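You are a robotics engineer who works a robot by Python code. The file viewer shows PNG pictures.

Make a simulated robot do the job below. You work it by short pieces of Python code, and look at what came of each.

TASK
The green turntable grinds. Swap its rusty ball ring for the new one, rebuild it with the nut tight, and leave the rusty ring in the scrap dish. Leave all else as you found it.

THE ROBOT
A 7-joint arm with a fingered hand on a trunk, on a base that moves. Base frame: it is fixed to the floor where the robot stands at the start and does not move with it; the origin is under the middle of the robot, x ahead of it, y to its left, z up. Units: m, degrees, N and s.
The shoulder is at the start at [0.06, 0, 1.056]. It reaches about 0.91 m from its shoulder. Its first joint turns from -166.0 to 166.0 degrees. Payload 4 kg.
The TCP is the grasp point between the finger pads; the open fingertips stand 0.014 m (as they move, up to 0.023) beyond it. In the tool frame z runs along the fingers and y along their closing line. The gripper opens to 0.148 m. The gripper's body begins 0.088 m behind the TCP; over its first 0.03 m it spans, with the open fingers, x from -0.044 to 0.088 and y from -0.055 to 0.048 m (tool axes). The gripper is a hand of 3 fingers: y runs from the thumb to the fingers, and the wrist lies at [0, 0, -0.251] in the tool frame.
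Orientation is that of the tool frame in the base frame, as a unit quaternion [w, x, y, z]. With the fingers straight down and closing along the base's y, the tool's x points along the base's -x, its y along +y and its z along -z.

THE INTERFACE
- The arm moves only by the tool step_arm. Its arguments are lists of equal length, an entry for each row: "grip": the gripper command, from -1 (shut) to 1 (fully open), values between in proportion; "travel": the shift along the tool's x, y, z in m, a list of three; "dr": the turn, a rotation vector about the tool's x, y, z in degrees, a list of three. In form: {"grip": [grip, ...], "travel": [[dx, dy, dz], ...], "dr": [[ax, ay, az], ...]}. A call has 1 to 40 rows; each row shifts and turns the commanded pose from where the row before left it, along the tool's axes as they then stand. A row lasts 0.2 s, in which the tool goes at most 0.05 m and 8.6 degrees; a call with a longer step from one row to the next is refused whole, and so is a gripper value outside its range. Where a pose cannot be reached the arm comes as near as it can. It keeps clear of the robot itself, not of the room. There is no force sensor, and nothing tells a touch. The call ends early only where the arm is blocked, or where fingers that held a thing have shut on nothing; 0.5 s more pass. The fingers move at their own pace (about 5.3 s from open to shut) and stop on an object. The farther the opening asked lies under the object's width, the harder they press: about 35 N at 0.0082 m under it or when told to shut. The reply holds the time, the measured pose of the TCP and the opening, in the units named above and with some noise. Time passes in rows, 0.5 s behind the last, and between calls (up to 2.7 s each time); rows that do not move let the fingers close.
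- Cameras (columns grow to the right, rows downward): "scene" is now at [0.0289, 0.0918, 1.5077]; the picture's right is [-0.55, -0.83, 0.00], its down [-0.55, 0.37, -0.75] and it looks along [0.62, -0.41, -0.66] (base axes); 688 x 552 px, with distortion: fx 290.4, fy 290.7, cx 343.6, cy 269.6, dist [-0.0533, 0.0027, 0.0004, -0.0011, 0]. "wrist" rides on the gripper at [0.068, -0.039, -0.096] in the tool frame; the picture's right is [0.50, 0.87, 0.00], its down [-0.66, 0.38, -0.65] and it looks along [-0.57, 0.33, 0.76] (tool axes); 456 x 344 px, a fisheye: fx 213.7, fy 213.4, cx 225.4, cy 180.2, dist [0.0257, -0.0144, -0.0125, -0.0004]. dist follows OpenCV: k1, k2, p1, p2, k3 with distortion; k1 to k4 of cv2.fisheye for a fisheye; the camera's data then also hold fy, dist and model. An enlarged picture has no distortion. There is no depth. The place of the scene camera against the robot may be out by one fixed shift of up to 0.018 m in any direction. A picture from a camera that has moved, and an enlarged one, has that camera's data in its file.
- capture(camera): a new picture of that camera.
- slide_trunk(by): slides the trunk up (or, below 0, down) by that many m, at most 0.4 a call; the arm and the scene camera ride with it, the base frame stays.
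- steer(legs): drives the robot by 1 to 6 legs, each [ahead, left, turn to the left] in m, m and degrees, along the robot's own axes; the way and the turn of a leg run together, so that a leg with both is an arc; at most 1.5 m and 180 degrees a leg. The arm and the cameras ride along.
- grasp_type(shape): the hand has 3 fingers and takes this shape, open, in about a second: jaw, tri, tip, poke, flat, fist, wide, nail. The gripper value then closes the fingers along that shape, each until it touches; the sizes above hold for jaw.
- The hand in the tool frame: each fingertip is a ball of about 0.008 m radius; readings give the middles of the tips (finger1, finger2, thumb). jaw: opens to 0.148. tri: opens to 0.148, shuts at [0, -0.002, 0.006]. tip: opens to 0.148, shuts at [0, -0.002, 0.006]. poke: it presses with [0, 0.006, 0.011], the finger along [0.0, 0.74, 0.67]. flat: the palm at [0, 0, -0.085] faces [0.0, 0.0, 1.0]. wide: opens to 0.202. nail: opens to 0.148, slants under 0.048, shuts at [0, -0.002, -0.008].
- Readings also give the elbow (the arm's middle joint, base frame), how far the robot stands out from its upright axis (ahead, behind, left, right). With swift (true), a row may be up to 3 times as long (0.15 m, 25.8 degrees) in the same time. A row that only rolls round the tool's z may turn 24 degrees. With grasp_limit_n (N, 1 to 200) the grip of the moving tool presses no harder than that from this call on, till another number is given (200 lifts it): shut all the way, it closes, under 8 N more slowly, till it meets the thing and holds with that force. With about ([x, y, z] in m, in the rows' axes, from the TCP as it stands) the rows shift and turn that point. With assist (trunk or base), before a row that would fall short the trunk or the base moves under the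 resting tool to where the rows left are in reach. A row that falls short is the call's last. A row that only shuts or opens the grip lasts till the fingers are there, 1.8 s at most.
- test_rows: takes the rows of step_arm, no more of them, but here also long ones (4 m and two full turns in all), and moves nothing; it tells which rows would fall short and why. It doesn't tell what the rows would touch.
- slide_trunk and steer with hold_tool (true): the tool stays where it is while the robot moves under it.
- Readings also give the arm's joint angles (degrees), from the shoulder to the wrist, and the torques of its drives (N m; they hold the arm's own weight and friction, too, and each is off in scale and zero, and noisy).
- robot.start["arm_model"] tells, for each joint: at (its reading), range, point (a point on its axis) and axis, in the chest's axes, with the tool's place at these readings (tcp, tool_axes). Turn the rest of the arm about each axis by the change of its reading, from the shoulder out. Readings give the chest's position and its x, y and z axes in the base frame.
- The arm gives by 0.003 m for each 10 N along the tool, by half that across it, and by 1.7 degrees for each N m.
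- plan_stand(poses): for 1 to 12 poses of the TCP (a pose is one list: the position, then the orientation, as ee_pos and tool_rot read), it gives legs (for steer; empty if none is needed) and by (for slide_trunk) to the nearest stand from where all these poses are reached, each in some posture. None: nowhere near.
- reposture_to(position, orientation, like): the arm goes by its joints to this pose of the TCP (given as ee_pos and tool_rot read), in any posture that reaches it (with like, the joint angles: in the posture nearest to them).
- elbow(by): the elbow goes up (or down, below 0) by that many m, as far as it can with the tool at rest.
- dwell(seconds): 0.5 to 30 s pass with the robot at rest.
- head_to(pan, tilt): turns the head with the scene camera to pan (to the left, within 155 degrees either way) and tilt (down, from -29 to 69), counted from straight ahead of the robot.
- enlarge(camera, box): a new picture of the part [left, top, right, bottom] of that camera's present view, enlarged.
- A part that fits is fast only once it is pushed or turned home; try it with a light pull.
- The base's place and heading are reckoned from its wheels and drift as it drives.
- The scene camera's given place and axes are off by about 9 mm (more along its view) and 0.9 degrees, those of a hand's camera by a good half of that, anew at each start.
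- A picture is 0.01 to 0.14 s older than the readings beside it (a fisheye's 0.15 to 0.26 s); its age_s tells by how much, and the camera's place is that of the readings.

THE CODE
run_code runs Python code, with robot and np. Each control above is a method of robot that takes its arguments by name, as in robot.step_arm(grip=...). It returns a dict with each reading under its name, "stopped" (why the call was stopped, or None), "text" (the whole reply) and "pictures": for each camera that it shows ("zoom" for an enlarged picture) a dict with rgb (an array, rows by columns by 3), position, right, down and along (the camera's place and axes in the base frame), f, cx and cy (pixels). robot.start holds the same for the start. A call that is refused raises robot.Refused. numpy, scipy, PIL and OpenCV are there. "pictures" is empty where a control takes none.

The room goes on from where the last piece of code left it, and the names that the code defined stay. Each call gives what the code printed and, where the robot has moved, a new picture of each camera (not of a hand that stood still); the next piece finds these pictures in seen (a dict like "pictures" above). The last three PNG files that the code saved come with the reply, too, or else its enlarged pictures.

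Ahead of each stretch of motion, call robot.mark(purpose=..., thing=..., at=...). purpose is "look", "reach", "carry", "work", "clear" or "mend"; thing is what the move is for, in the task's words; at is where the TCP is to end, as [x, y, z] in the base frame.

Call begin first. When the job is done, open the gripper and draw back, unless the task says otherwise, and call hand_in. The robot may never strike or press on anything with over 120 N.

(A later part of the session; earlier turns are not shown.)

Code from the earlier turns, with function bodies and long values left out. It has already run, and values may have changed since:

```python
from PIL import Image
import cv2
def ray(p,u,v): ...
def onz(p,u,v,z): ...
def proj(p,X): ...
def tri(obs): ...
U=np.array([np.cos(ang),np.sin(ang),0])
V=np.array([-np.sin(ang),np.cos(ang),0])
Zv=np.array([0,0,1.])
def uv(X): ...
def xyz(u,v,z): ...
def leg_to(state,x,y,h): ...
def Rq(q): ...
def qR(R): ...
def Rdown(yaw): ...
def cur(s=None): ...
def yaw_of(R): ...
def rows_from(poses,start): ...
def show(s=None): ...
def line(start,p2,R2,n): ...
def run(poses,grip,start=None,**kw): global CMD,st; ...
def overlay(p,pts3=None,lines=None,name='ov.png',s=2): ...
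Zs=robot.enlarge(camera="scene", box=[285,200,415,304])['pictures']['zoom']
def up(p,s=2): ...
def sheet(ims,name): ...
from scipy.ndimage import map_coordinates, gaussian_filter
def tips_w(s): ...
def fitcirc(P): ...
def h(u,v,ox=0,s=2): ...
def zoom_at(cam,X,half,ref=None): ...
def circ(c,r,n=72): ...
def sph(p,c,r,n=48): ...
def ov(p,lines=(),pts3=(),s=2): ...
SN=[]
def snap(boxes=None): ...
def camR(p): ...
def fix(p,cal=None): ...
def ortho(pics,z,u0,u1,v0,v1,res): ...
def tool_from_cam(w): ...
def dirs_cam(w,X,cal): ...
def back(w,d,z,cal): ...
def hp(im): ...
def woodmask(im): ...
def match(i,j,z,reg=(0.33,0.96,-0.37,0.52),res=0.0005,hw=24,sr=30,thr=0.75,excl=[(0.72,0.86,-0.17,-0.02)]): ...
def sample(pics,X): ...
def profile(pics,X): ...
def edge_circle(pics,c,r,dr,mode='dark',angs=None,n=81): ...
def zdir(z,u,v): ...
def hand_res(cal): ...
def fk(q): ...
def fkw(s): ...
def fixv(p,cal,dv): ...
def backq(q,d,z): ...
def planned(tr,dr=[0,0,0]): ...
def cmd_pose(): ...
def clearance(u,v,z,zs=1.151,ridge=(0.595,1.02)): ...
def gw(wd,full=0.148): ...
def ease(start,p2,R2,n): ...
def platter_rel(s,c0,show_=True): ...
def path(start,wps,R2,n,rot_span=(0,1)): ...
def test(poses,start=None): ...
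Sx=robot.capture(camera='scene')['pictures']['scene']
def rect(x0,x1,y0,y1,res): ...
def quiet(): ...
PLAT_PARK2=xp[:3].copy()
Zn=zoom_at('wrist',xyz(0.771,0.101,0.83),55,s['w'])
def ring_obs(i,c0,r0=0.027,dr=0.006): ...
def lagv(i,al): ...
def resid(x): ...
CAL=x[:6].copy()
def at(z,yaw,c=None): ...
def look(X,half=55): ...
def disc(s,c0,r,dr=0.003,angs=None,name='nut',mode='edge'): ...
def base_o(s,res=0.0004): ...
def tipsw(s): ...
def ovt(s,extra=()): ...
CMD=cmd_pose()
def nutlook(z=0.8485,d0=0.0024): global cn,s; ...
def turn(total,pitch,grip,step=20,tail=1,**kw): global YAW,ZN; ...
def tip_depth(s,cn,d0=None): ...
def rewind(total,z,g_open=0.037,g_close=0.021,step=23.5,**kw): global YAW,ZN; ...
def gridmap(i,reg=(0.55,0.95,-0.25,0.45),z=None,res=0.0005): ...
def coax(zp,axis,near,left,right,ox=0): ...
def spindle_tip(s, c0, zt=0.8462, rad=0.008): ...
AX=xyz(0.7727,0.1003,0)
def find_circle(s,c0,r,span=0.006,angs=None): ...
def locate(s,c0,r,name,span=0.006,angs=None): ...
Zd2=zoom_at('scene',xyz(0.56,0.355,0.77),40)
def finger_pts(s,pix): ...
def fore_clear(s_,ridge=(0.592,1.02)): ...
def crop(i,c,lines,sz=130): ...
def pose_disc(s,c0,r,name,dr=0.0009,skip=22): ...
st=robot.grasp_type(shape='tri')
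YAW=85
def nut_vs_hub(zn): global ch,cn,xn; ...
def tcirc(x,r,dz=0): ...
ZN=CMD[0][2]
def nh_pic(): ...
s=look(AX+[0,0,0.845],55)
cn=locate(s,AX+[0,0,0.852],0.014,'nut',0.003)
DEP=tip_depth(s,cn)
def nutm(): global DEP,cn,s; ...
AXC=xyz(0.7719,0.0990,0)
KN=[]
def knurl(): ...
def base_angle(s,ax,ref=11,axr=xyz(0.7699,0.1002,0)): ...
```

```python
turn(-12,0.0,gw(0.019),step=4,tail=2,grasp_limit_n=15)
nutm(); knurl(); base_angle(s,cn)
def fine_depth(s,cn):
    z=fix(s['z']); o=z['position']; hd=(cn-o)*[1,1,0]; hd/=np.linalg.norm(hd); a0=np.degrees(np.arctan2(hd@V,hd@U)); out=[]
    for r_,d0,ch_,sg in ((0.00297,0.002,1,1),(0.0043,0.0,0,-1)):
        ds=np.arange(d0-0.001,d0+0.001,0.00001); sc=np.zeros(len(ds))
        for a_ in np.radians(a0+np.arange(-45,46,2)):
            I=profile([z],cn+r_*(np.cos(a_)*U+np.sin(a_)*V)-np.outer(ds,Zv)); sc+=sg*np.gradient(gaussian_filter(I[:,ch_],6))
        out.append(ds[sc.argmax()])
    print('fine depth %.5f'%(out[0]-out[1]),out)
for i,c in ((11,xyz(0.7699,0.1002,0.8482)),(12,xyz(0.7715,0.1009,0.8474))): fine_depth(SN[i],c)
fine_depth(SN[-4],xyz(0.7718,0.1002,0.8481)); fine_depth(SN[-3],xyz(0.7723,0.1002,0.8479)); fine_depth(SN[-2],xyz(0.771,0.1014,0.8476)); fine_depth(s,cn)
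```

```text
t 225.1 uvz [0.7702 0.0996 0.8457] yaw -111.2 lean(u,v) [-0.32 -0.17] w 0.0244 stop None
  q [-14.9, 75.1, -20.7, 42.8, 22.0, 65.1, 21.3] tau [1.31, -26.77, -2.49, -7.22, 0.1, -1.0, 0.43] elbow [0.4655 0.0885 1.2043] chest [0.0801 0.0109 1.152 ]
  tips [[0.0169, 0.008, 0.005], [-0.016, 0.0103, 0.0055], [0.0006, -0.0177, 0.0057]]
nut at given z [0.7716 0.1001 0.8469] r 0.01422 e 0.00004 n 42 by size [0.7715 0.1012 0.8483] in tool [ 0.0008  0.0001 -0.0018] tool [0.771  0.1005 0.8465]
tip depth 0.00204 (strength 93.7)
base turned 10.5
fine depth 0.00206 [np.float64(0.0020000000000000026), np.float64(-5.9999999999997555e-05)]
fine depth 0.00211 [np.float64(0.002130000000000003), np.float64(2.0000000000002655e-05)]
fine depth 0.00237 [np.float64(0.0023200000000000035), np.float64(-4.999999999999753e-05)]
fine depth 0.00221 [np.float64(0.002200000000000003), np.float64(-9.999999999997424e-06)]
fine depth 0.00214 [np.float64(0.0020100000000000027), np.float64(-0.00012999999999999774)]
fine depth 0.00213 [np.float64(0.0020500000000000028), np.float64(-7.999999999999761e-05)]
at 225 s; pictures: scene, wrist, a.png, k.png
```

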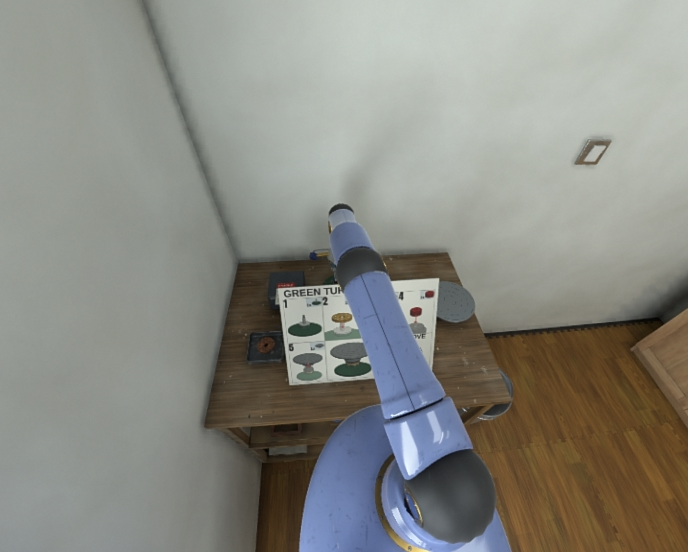

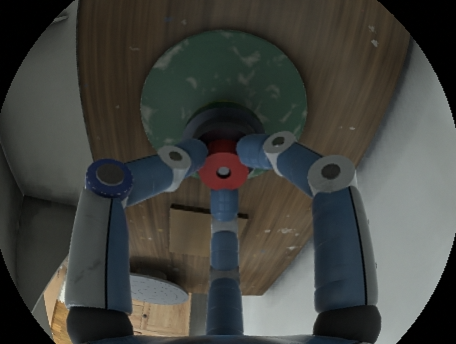

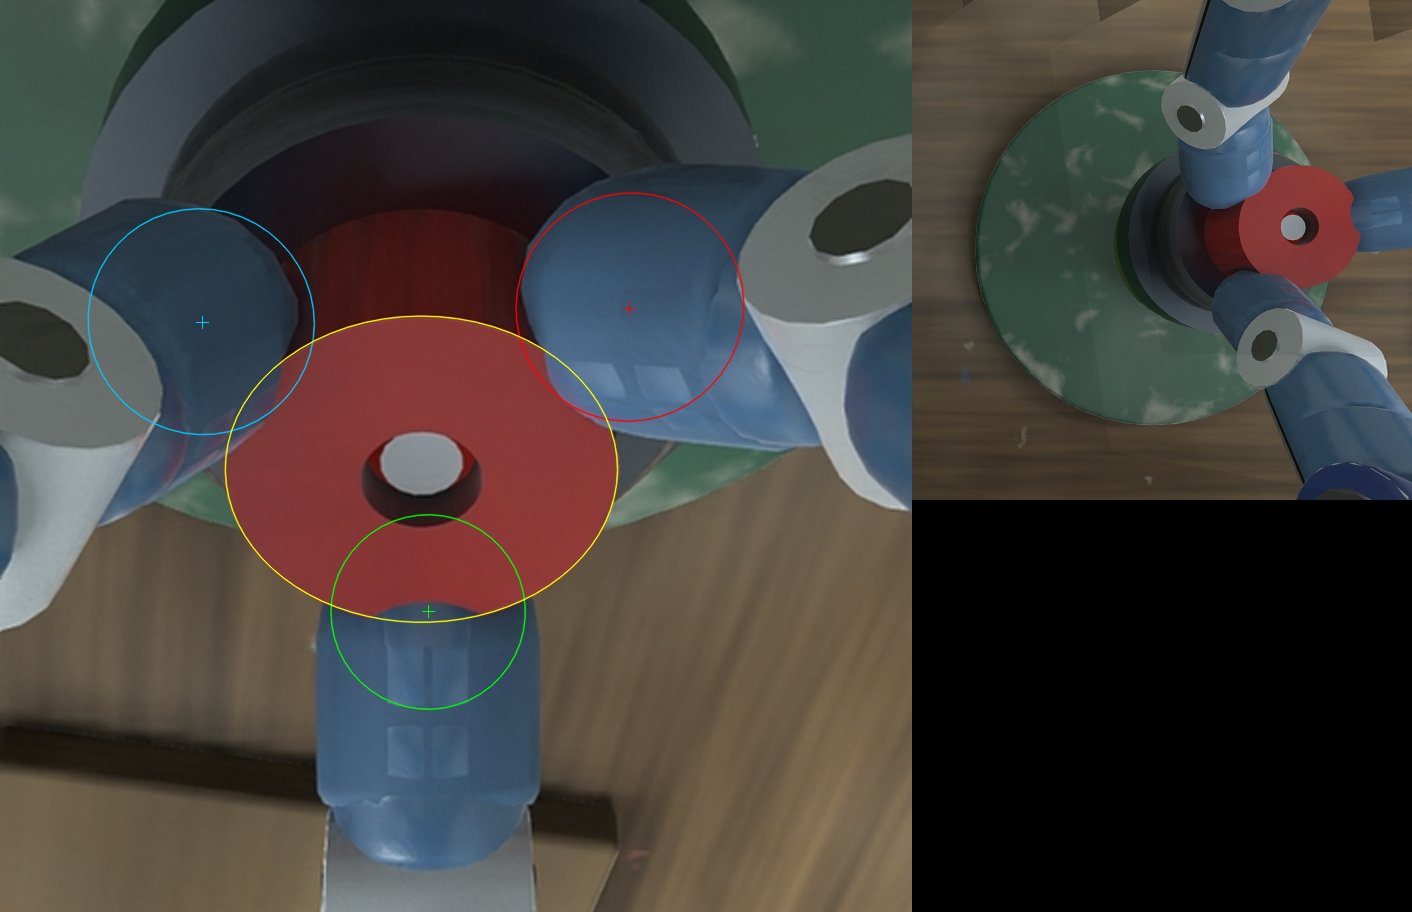

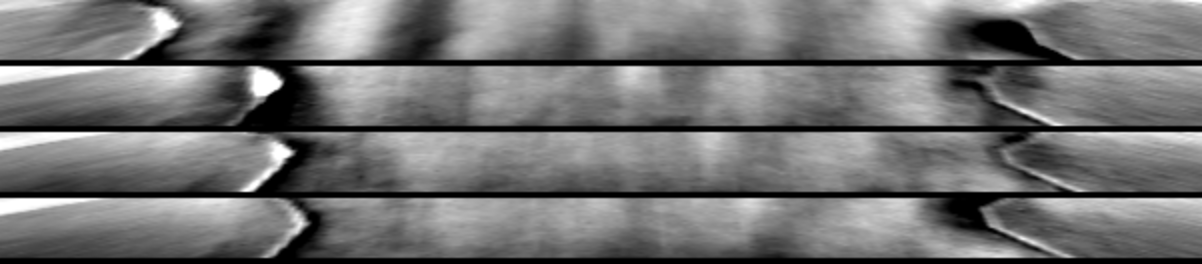

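```python
turn(-12,0.05,gw(0.018),step=4,tail=2,grasp_limit_n=20)
nutm(); knurl(); base_angle(s,cn); fine_depth(s,cn); print(YAW,ZN)
```

```text
t 226.5 uvz [0.7702 0.102  0.8462] yaw -123.3 lean(u,v) [-0.35 -0.29] w 0.0248 stop None
  q [-15.5, 75.6, -22.4, 42.4, 23.7, 65.4, 32.9] tau [3.57, -24.88, -4.01, -4.96, -0.78, -0.51, 0.45] elbow [0.4648 0.0881 1.2031] chest [0.0802 0.0112 1.152 ]
  tips [[0.0154, 0.0065, 0.0044], [-0.0175, 0.0104, 0.0053], [0.0001, -0.0163, 0.0052]]
nut at given z [0.7715 0.102  0.8494] r 0.01385 e 0.00005 n 41 by size [0.7714 0.1012 0.8484] in tool [-0.0011  0.0005 -0.0021] tool [0.7716 0.1024 0.8463]
tip depth 0.00210 (strength 99.7)
base turned 10.25
fine depth 0.00211 [np.float64(0.002090000000000003), np.float64(-1.999999999999745e-05)]
-124 0.8475555555555555
at 227 s; pictures: scene, wrist, a.png, k.png
```

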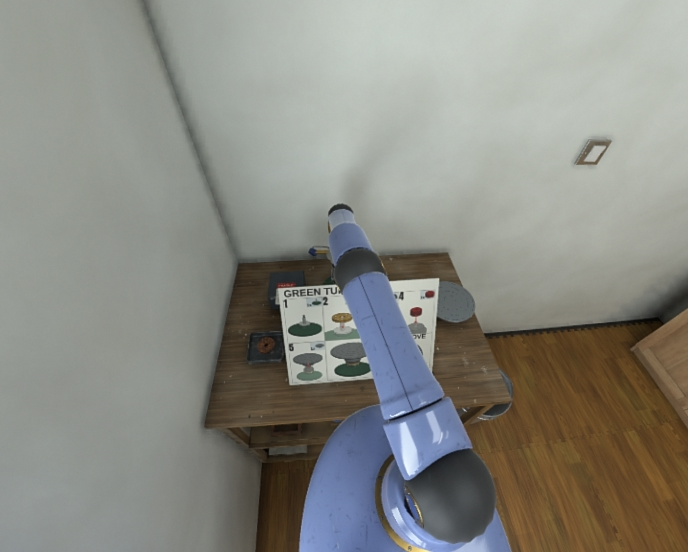

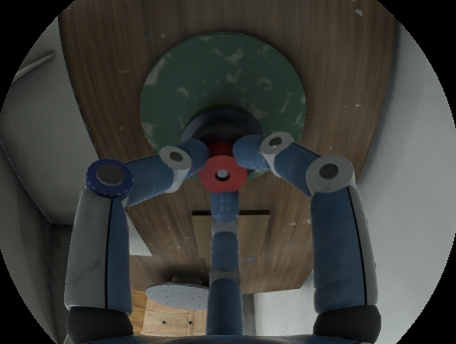

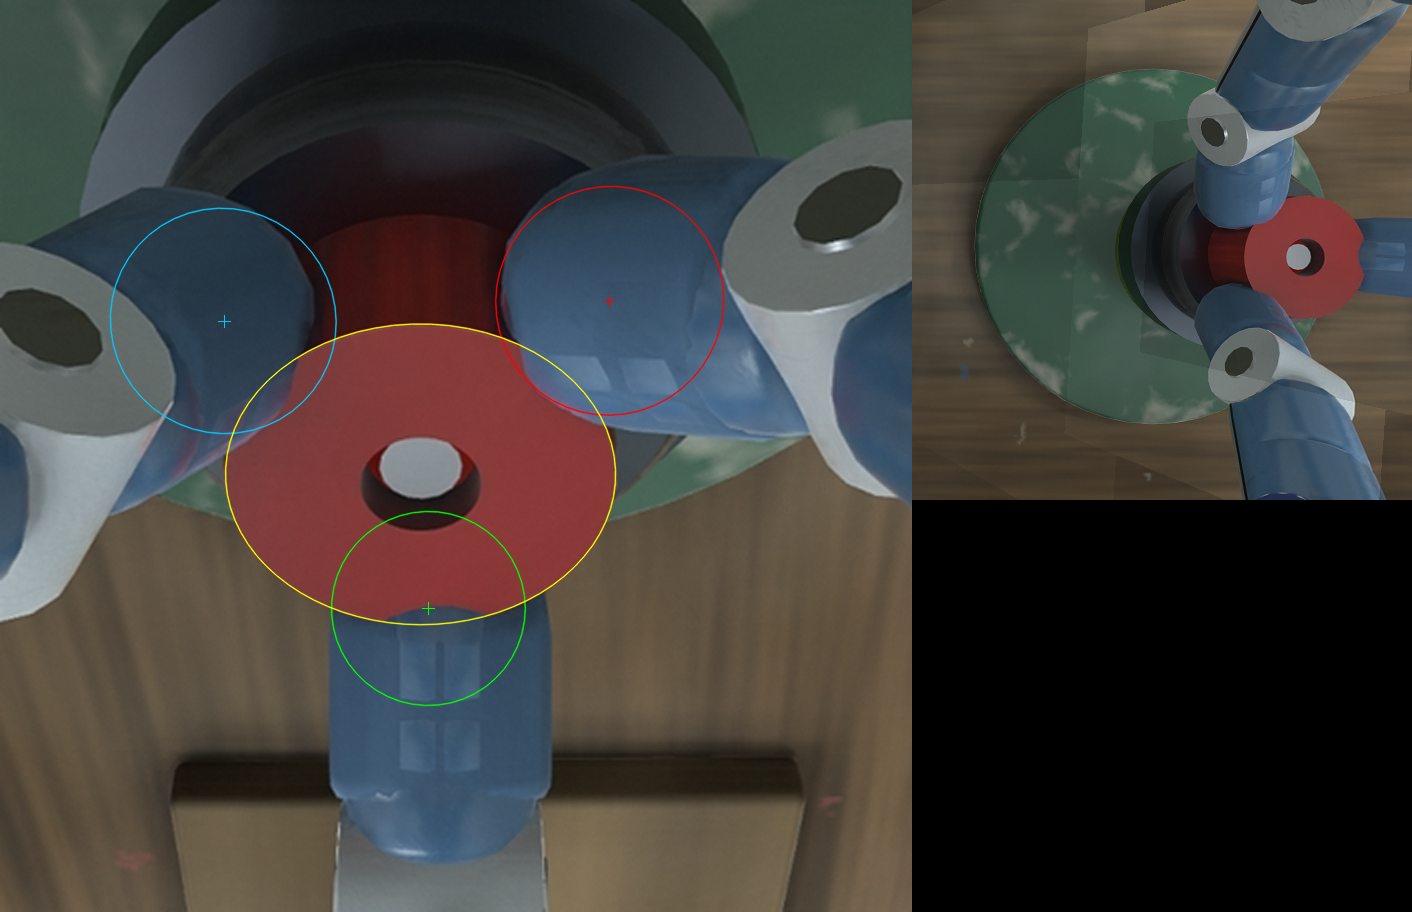

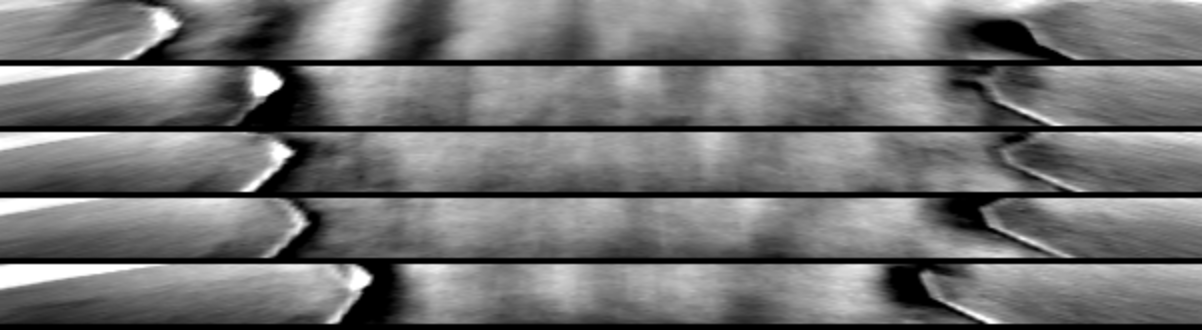

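```python
def full_depth(zp,c0):
    z=fix(zp); o=z['position']; hd=(c0-o)*[1,1,0]; a0=np.degrees(np.arctan2(hd@V,hd@U))
    P,fh=edge_circle([z],c0,0.0043,0.0006,mode='edge',angs=a0+np.arange(-105,106,1.5),n=61)
    an=[a for a in np.arange(0,360,1.5) if min(abs((a-f+180)%360-180) for f in (0,120,240))>38]
    Po,fo=edge_circle([z],c0,0.014,0.0006,mode='edge',angs=a0+np.array(an),n=61)
    Pt,ft=edge_circle([z],c0-[0,0,0.00205],0.00298,0.0006,mode='edge',angs=a0+np.arange(-150,151,1.5),n=61)
    out=[]
    for c in (fo[0],fh[0]):
        d=ft[0]-o; h2=(c-o)[:2]; X=o+d*(h2@h2)/(d[:2]@h2); out.append((c[2]-X[2])*1000)
    return np.round(out+[fh[1]*1000,ft[1]*1000],3)
print('first',full_depth(SN[11]['z'],xyz(0.7699,0.1002,0.8482)),full_depth(SN[12]['z'],xyz(0.7715,0.1009,0.8474)))
SN[10]['z']=Zn; c10=locate(SN[10],xyz(0.769,0.102,0.847),0.014,'n'); print('first',full_depth(Zn,c10))
for k,c in ((-5,xyz(0.7718,0.1002,0.8481)),(-4,xyz(0.7723,0.1002,0.8479)),(-3,xyz(0.771,0.1014,0.8476)),(-2,xyz(0.7715,0.1012,0.8483)),(-1,cn)): print(k,full_depth(SN[k]['z'],c))
for hf in (30,36,44,50,58): print('now',full_depth(zoom_at('wrist',cn,hf,s['w']),cn))
quiet()
```

```text
first [2.101 2.155 4.283 2.994] [2.091 2.232 4.25  2.99 ]
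n at given z [0.7696 0.1011 0.8488] r 0.01390 e 0.00004 n 57 by size [0.7691 0.1015 0.8479] in tool [-0.0008  0.      0.0237] tool [0.7695 0.1007 0.8716]
first [2.098 2.14  4.312 2.993]
-5 [2.299 2.338 4.318 2.965]
-4 [2.163 2.254 4.287 2.978]
-3 [2.113 2.202 4.295 2.993]
-2 [2.078 2.131 4.313 2.982]
-1 [2.087 2.12  4.304 2.981]
now [2.094 2.106 4.336 2.977]
now [2.097 2.114 4.325 2.975]
now [2.092 2.106 4.324 2.97 ]
now [2.086 2.106 4.315 2.977]
now [2.093 2.169 4.289 2.977]
at 227 s; pictures: q.png
```

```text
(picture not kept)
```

```python
robot.mark(purpose="clear",thing="nut",at=at(0.875,0)[0].tolist())
run([CMD,at(0.853,-123),at(0.864,-121),at(0.874,-120),at(0.876,-120),at(0.876,-120),at(0.876,-120)],gw(0.04),start=CMD,grasp_limit_n=25); YAW=-120
s=look(AX+[0,0,0.84],55); cn=locate(s,AX+[0,0,0.848],0.014,'nut',0.004); print(full_depth(s['z'],cn)); base_angle(s,cn); im1=up(s['z'])
SP_FROM_TOOL=(cn-tool_from_cam(s['w'])[0])*[1,1,0]; SP_CMD=AXC+SP_FROM_TOOL; print('spindle in cmd frame',uv(SP_CMD))
PC=xyz(0.668,-0.2645,0)
robot.mark(purpose="reach",thing="platter of the green turntable",at=(PC+[0,0,0.797]).tolist())
st=robot.grasp_type(shape='wide'); show()
P_=path(CMD,[(0.772,0.0,0.882),(0.755,-0.12,0.876),(0.71,-0.228,0.855),(0.668,-0.2645,0.828)],Rdown(-120),14); P_+=[P_[-1]]*2
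if test(P_): run(P_,1,start=CMD)
s=snap(); xp,D=platter_rel(s,PLAT_PARK2); sheet([im1],'a.png')
```

```text
t 229.5 uvz [0.7723 0.0983 0.8751] yaw -120.3 lean(u,v) [ 0.06 -0.25] w 0.0392 stop None
  q [-16.3, 72.7, -24.5, 43.9, 25.2, 67.2, 29.0] tau [0.15, -23.14, -1.89, -5.07, 0.06, -0.01, 0.03] elbow [0.4626 0.0917 1.2195] chest [0.0803 0.0108 1.1519]
  tips [[0.0243, 0.0137, 0.0054], [-0.0242, 0.0147, 0.0053], [0.0001, -0.0284, 0.0062]]
nut at given z [0.772  0.1023 0.8462] r 0.01398 e 0.00004 n 59 by size [0.772  0.1023 0.846 ] in tool [ 0.0006 -0.0012  0.0265] tool [0.7728 0.1013 0.8726]
[2.115 2.171 4.302 2.996]
base turned 10.75
spindle in cmd frame [0.7711 0.1    0.    ]
t 230.4 uvz [0.7721 0.0984 0.8752] yaw -120.3 lean(u,v) [ 0.06 -0.25] w 0.1676 stop None
  q [-16.3, 72.7, -24.5, 43.9, 25.2, 67.2, 29.0] tau [0.13, -23.09, -1.97, -5.09, 0.02, -0.03, -0.01] elbow [0.4626 0.0917 1.2195] chest [0.0803 0.0108 1.1519]
  tips [[0.0932, 0.055, -0.0112], [-0.0952, 0.0543, -0.0106], [-0.0001, -0.103, -0.0079]]
max step 0.0365 0.0
every row is in reach
t 233.9 uvz [ 0.6671 -0.2654  0.8269] yaw -120.2 lean(u,v) [-0.01 -0.16] w 0.2008 stop None
  q [16.6, 68.2, -22.7, 63.3, 26.5, 53.1, -11.3] tau [-0.6, -21.5, -2.32, -4.58, -0.02, 0.12, 0.04] elbow [ 0.4474 -0.0936  1.2466] chest [0.0802 0.0108 1.152 ]
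  tips [[0.0956, 0.0554, -0.0119], [-0.096, 0.0552, -0.0118], [0.0005, -0.1096, -0.0128]]
platter [ 0.6683 -0.2636  0.8058] tilt [0.05 0.13] in tool [ 0.0016 -0.0006  0.0208] rms 4e-05 tool [ 0.668  -0.2652  0.8267]
at 234 s; pictures: scene, wrist, a.png
```

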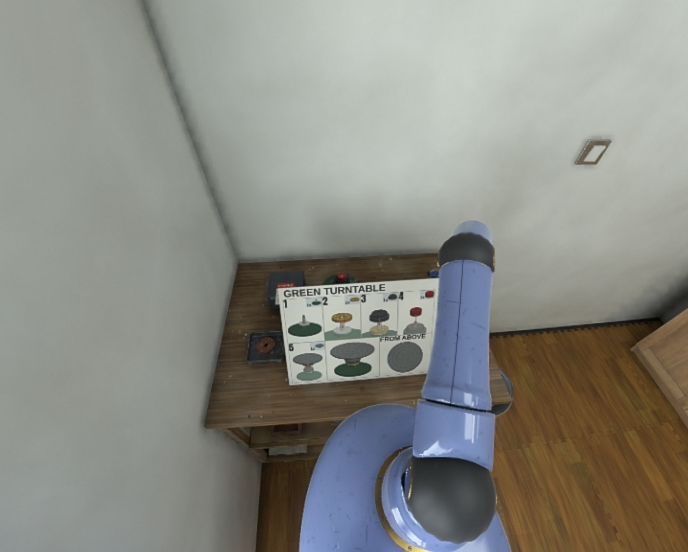

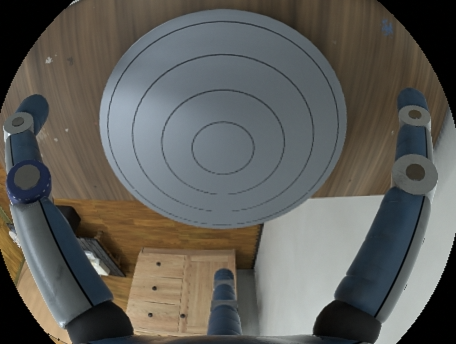

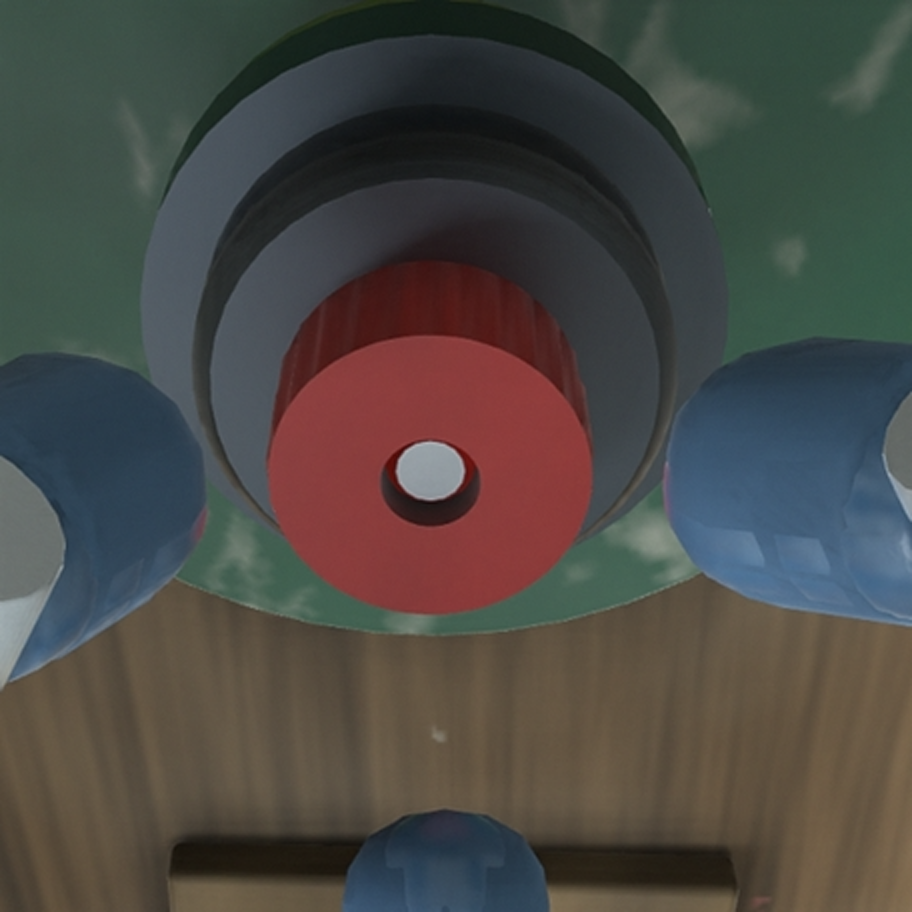

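```python
PC=xyz(0.6683,-0.2638,0)
P_=[at(z_,-120,PC) for z_ in (0.822,0.811,0.803,0.7995)]; P_+=[P_[-1]]*3
run(P_,[1,1,gw(0.196,0.202),gw(0.19,0.202),-1,-1,-1],start=CMD,grasp_limit_n=25)
s=snap(); xp,D=platter_rel(s,xp[:3])
assert 0.158<st['grip_width']<0.172
robot.mark(purpose="carry",thing="platter of the green turntable",at=at(0.858,0)[0].tolist())
run([at(z_,-120,PC) for z_ in (0.802,0.808,0.817,0.825)],-1,start=CMD)
s=snap(); xp,D=platter_rel(s,xp[:3]+[0,0,0.023]); quiet()
```

```text
t 236.9 uvz [ 0.6673 -0.2635  0.7991] yaw -120.2 lean(u,v) [-0.01 -0.16] w 0.1701 stop None
  q [16.9, 71.2, -21.9, 62.2, 26.8, 51.1, -11.2] tau [0.3, -21.24, -2.36, -4.84, 0.05, -0.57, -0.01] elbow [ 0.4523 -0.094   1.2299] chest [0.0799 0.0109 1.152 ]
  tips [[0.0783, 0.0456, -0.0005], [-0.0784, 0.0446, -0.001], [0.0002, -0.0869, 0.0014]]
platter [ 0.668  -0.2623  0.8052] tilt [ 0.03 -0.05] in tool [-0.0003  0.0013 -0.006 ] rms 4e-05 tool [ 0.667  -0.2614  0.7992]
t 238.2 uvz [ 0.6671 -0.2638  0.8234] yaw -120.3 lean(u,v) [0. 0.] w 0.1684 stop None
  q [16.5, 68.2, -22.3, 63.8, 26.2, 52.5, -11.0] tau [-0.19, -25.24, -2.92, -5.96, -0.03, 0.12, 0.06] elbow [ 0.4463 -0.0931  1.2465] chest [0.0807 0.0105 1.1519]
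  tips [[0.0783, 0.0456, -0.0005], [-0.0784, 0.0446, -0.001], [0.0002, -0.0869, 0.0014]]
platter [ 0.669  -0.2636  0.8275] tilt [ 0.05 -0.02] in tool [-0.0003  0.0016 -0.0053] rms 4e-05 tool [ 0.6678 -0.2626  0.8222]
at 238 s; pictures: scene, wrist, q.png
```

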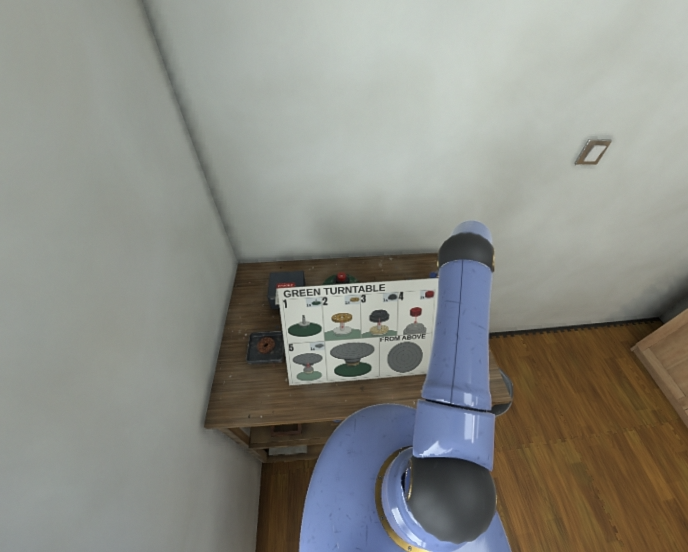

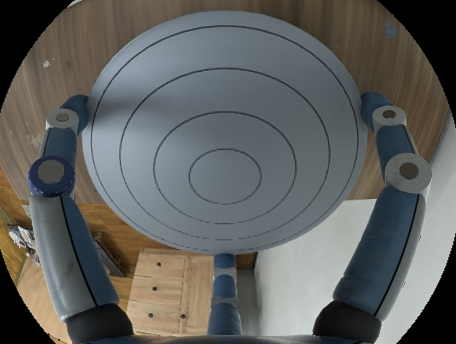

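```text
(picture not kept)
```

```python
AXC=xyz(0.7699,0.101,0)
P_=path(CMD,[(0.708,-0.228,0.872),(0.753,-0.12,0.905),(0.771,0.0,0.918),(0.7699,0.101,0.912)],Rdown(-120),17); P_+=[at(z_,-120) for z_ in (0.905,0.895,0.886,0.882,0.882,0.882)]
if test(P_): run(P_,-1,start=CMD)
s=snap(); xp,D=platter_rel(s,xyz(0.772,0.102,0.885)); print('platter in cmd frame',uv(AXC+(xp[:3]-tool_from_cam(s['w'])[0])))
i1=len(SN)-1; i0=i1-4; print(uv(tool_from_cam(SN[i0]['w'])[0]))
m=match(i0,i1,0.761,sr=16,thr=0.7)
if m:
    d=back(SN[i1]['w'],m[3],0.761,CAL)-back(SN[i0]['w'],m[2],0.761,CAL); print([uv(x)[:2].round(4).tolist() for x in d])
quiet()
```

```text
max step 0.0312 0.0
every row is in reach
t 243.2 uvz [0.7698 0.1012 0.8802] yaw -120.2 lean(u,v) [-0.09 -0.08] w 0.168 stop None
  q [-16.4, 71.2, -23.7, 45.6, 24.4, 66.9, 29.0] tau [0.02, -27.28, -2.34, -6.29, 0.06, 0.01, 0.03] elbow [0.4567 0.0949 1.2289] chest [0.0797 0.0105 1.1507]
  tips [[0.0783, 0.0456, -0.0005], [-0.0784, 0.0446, -0.001], [0.0002, -0.0869, 0.0014]]
platter [0.7725 0.0999 0.8849] tilt [ 0.03 -0.19] in tool [-0.0004  0.0016 -0.005 ] rms 5e-05 tool [0.7713 0.1011 0.8798]
platter in cmd frame [0.771  0.0998 0.005 ]
[0.7728 0.1013 0.8726]
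match 72 76 14
[[0.002, -0.0015], [0.0019, -0.0014], [-0.0029, -0.0075], [-0.0005, -0.001], [0.0, -0.0013], [-0.0021, -0.0065], [-0.0, -0.0014], [0.0016, 0.0014], [-0.0024, -0.0065], [0.0018, -0.0012], [0.0018, 0.0014], [-0.0002, -0.0045], [0.0016, -0.003], [0.0009, 0.0013]]
at 243 s; pictures: scene, wrist, q.png
```

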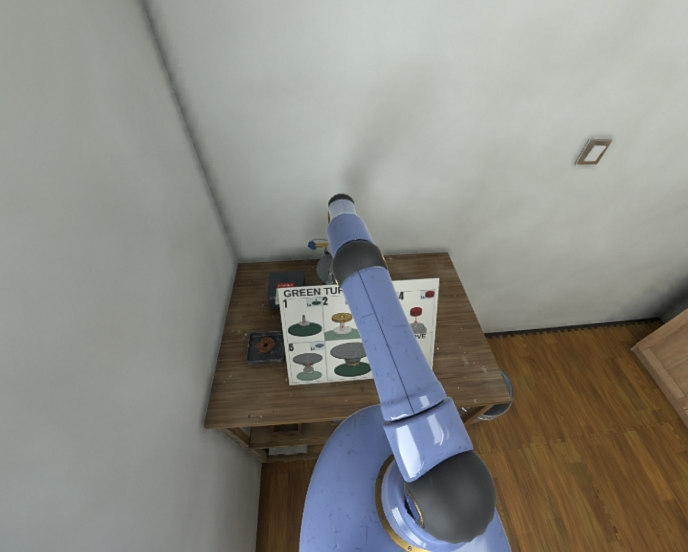

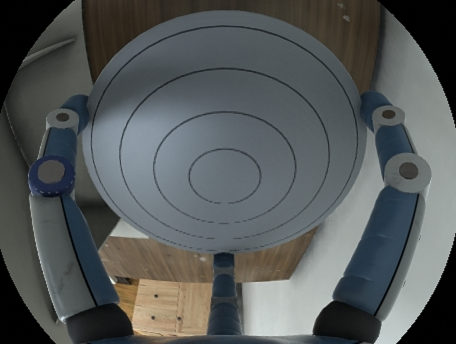

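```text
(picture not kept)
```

```python
AXC=xyz(0.7699,0.1012,0)
run([at(z_,-120) for z_ in (0.879,0.875,0.871,0.868)],-1,start=CMD)
if st['joint torques'][1]<-23.5:
    run([at(z_,-120) for z_ in (0.865,0.861,0.8585,0.857,0.857)],-1,start=CMD)
s=snap(); xp,D=platter_rel(s,xyz(0.772,0.101,max(0.864,CMD[0][2]+0.004))); quiet()
```

```text
t 244.5 uvz [0.7704 0.1028 0.8657] yaw -120.3 lean(u,v) [-0.09 -0.08] w 0.168 stop None
  q [-16.2, 72.7, -23.4, 45.0, 24.5, 65.9, 29.1] tau [-0.45, -27.46, -2.38, -6.41, 0.05, -0.02, -0.06] elbow [0.461  0.0926 1.22  ] chest [0.0797 0.0105 1.1507]
  tips [[0.0783, 0.0456, -0.0005], [-0.0794, 0.0451, -0.0011], [0.0002, -0.0869, 0.0014]]
t 246.0 uvz [0.7697 0.1006 0.8593] yaw -120.2 lean(u,v) [-0.01 -0.16] w 0.1681 stop None
  q [-16.2, 73.6, -23.3, 44.5, 24.5, 65.4, 29.2] tau [0.13, -20.58, -1.49, -3.67, -0.06, 0.0, 0.0] elbow [0.464  0.0915 1.2141] chest [0.0803 0.0101 1.1519]
  tips [[0.0783, 0.0456, -0.0005], [-0.0794, 0.0451, -0.0011], [0.0002, -0.0869, 0.0014]]
platter [0.7727 0.1004 0.8641] tilt [-0.05 -0.12] in tool [-0.0005  0.0015 -0.0059] rms 4e-05 tool [0.7717 0.1016 0.8582]
at 246 s; pictures: scene, wrist, q.png
```

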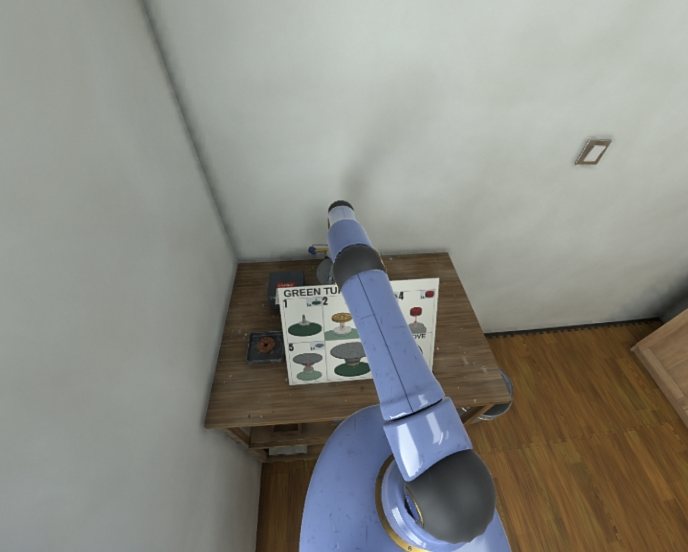

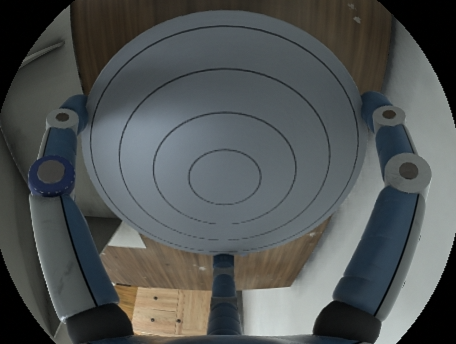

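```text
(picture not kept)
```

```python
robot.mark(purpose="work",thing="platter of the green turntable",at=at(0.856,0)[0].tolist())
run([at(z_,-120) for z_ in (0.855,0.853,0.853)],-1,start=CMD)
s=snap(); xp,D=platter_rel(s,xp[:3])
robot.mark(purpose="clear",thing="platter of the green turntable",at=xyz(0.40,-0.12,1.09).tolist())
run([at(0.8575,-120),at(0.8575,-120)]+[at(z_,-120) for z_ in (0.866,0.885,0.905,0.92,0.925,0.925)],[-1]+[1]*7,start=CMD)
s=snap(); xp,D=platter_rel(s,xp[:3]); quiet()
```

```text
t 247.1 uvz [0.769 0.102 0.859] yaw -120.2 lean(u,v) [ 0.06 -0.25] w 0.1681 stop None
  q [-16.2, 73.4, -23.2, 45.0, 24.5, 65.0, 29.1] tau [0.41, -16.24, -0.98, -2.2, -0.06, 0.22, 0.01] elbow [0.4605 0.0931 1.2166] chest [0.0799 0.0101 1.1519]
  tips [[0.0783, 0.0456, -0.0005], [-0.0794, 0.0451, -0.0011], [0.0002, -0.0869, 0.0014]]
platter [0.7714 0.1005 0.8647] tilt [-0.04 -0.04] in tool [-0.0004  0.0017 -0.0063] rms 4e-05 tool [0.7701 0.1017 0.8584]
t 249.9 uvz [0.7696 0.1011 0.922 ] yaw -120.2 lean(u,v) [-0.01 -0.16] w 0.2019 stop None
  q [-16.5, 67.2, -23.7, 45.9, 23.0, 70.3, 29.5] tau [-0.37, -22.97, -1.95, -5.05, 0.02, 0.0, 0.05] elbow [0.4518 0.0906 1.2508] chest [0.0807 0.01   1.1518]
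  tips [[0.0953, 0.0547, -0.0118], [-0.0955, 0.0552, -0.0124], [-0.0004, -0.1084, -0.0144]]
platter [0.7712 0.1023 0.8668] tilt [ 0.16 -0.03] in tool [-0.      0.0012  0.0563] rms 3e-05 tool [0.7703 0.1032 0.923 ]
at 250 s; pictures: scene, wrist, q.png
```

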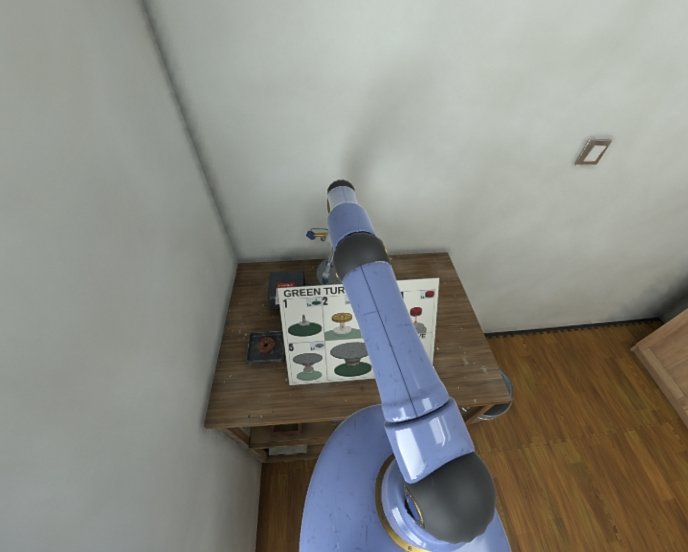

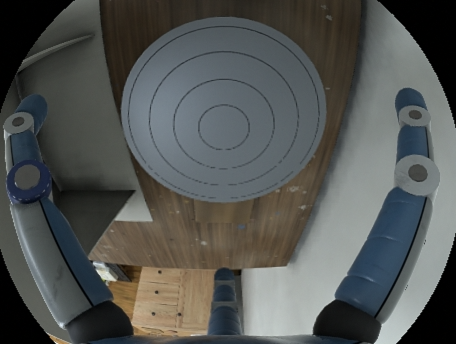

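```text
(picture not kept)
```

```python
P_=path(CMD,[(0.755,0.095,1.01),(0.725,0.075,1.075),(0.62,0.0,1.10),(0.36,-0.2,1.09)],Rdown(-120),18); P_+=[P_[-1]]
if test(P_): run(P_,1,start=CMD)
Sf=robot.capture(camera='scene')['pictures']['scene']
Zf=robot.enlarge(camera="scene", box=[285,200,415,304])['pictures']['zoom']
for z in (Zs,Zf):
    P,fc=edge_circle([z],xyz(0.764,0.109,0.858),0.04,0.007); P,fc=edge_circle([z],fc[0],fc[1],0.003); print(uv(fc[0]),fc[1:])
for S_ in (Sx,Sf): print(S_['position'])
Zt=robot.enlarge(camera="scene", box=[225,235,485,420])['pictures']['zoom']
Zd4=zoom_at('scene',xyz(0.56,0.355,0.77),40)
sheet([up(Zt,1.6)],'a.png'); sheet([Zs['rgb'],Zf['rgb']],'b.png'); sheet([Zd2['rgb'],Zd4['rgb']],'c.png')
```

```text
max step 0.0439 0.0
every row is in reach
t 254.0 uvz [ 0.3591 -0.1985  1.0882] yaw -120.2 lean(u,v) [-0.01 -0.16] w 0.2019 stop None
  q [-5.9, -5.8, -47.6, 127.9, -5.2, 56.1, -7.8] tau [-0.04, -4.11, 0.62, -4.92, -0.06, 0.03, 0.04] elbow [ 0.136  -0.015   1.4879] chest [0.0804 0.0099 1.152 ]
  tips [[0.0953, 0.0547, -0.0118], [-0.0955, 0.0552, -0.0124], [-0.0004, -0.1084, -0.0144]]
[0.7639 0.1092 0.858 ] (np.float64(0.03971545355905154), np.float64(0.000148652107520227))
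[0.7658 0.1087 0.858 ] (np.float64(0.03965007791353439), np.float64(8.454853437359452e-05))
[0.1675 0.0956 1.5905]
[0.167  0.0961 1.5909]
at 254 s; pictures: scene, wrist, a.png, b.png, c.png
```

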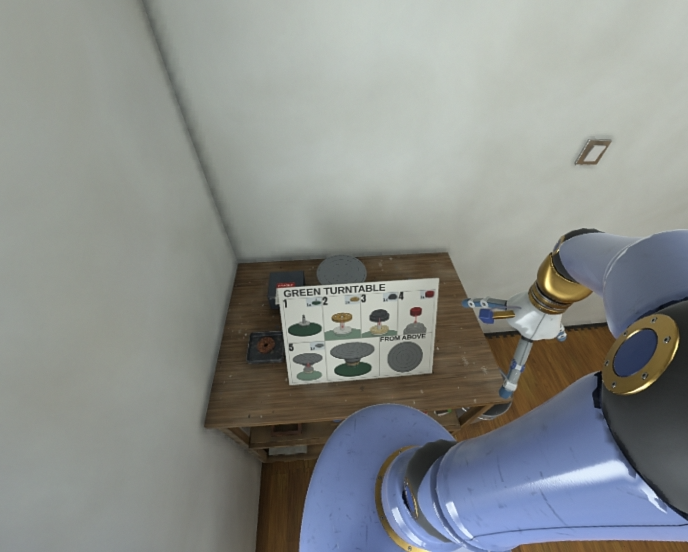

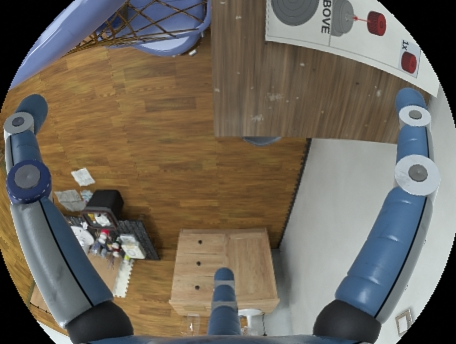

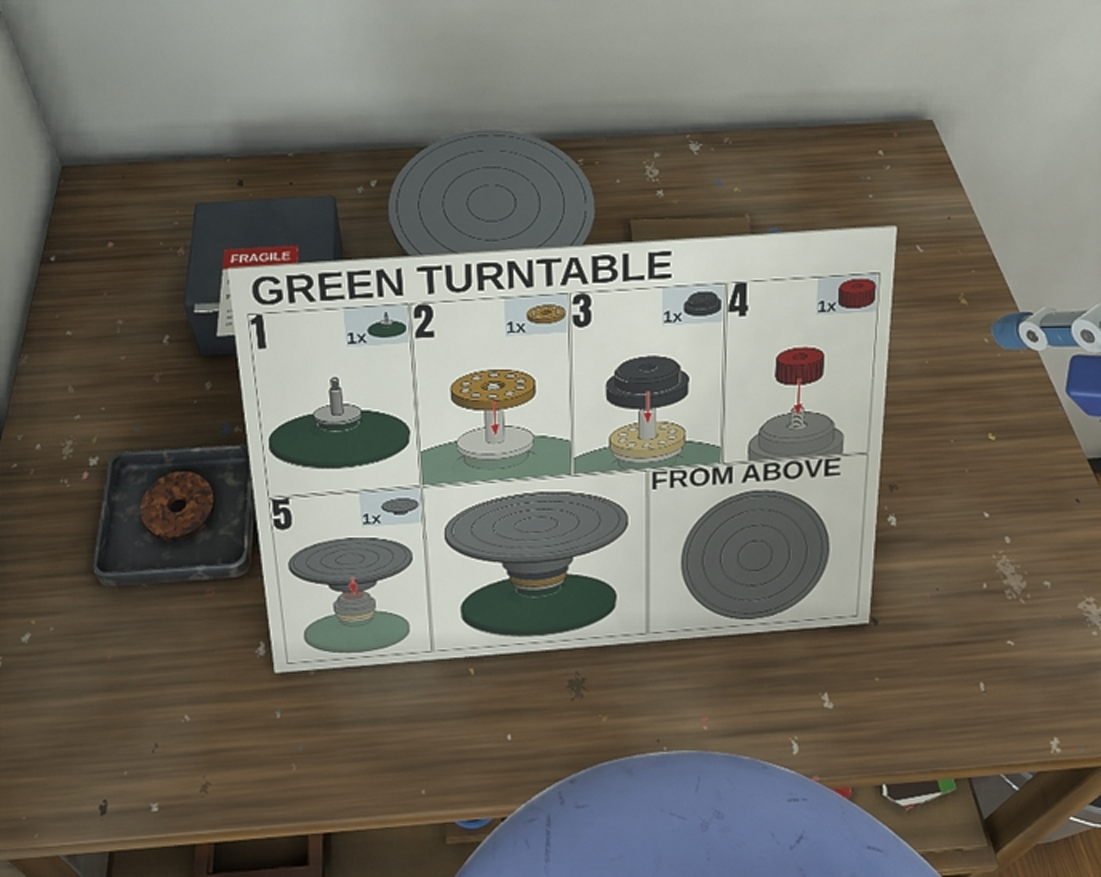

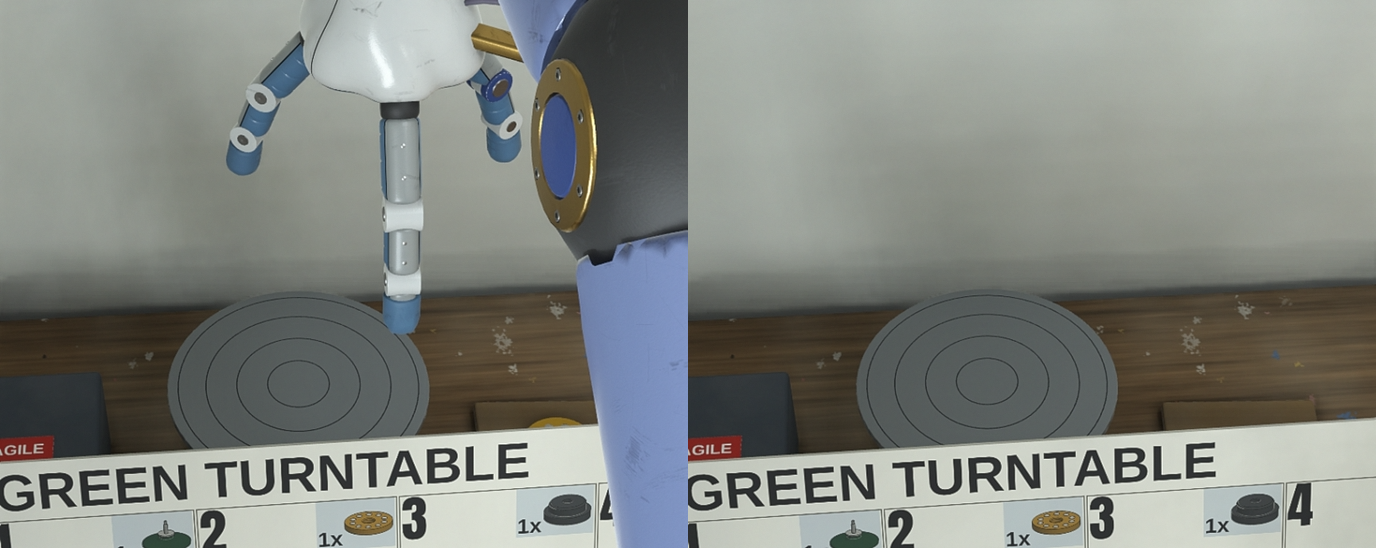

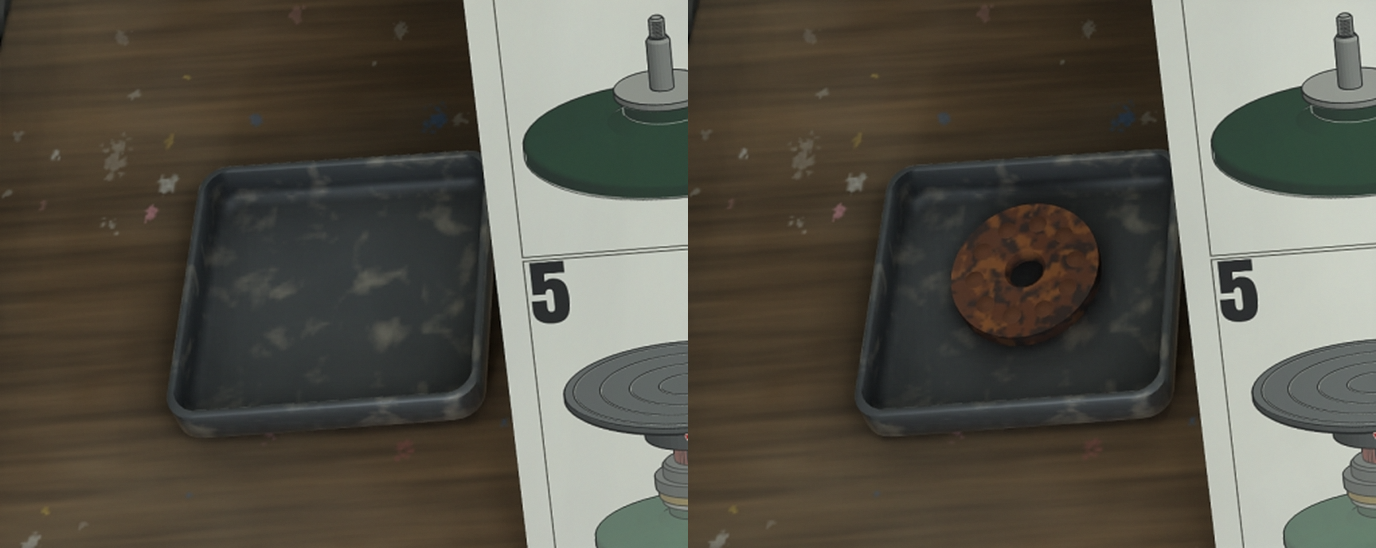

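Request:
hand_in()

```text
Handed in.
```

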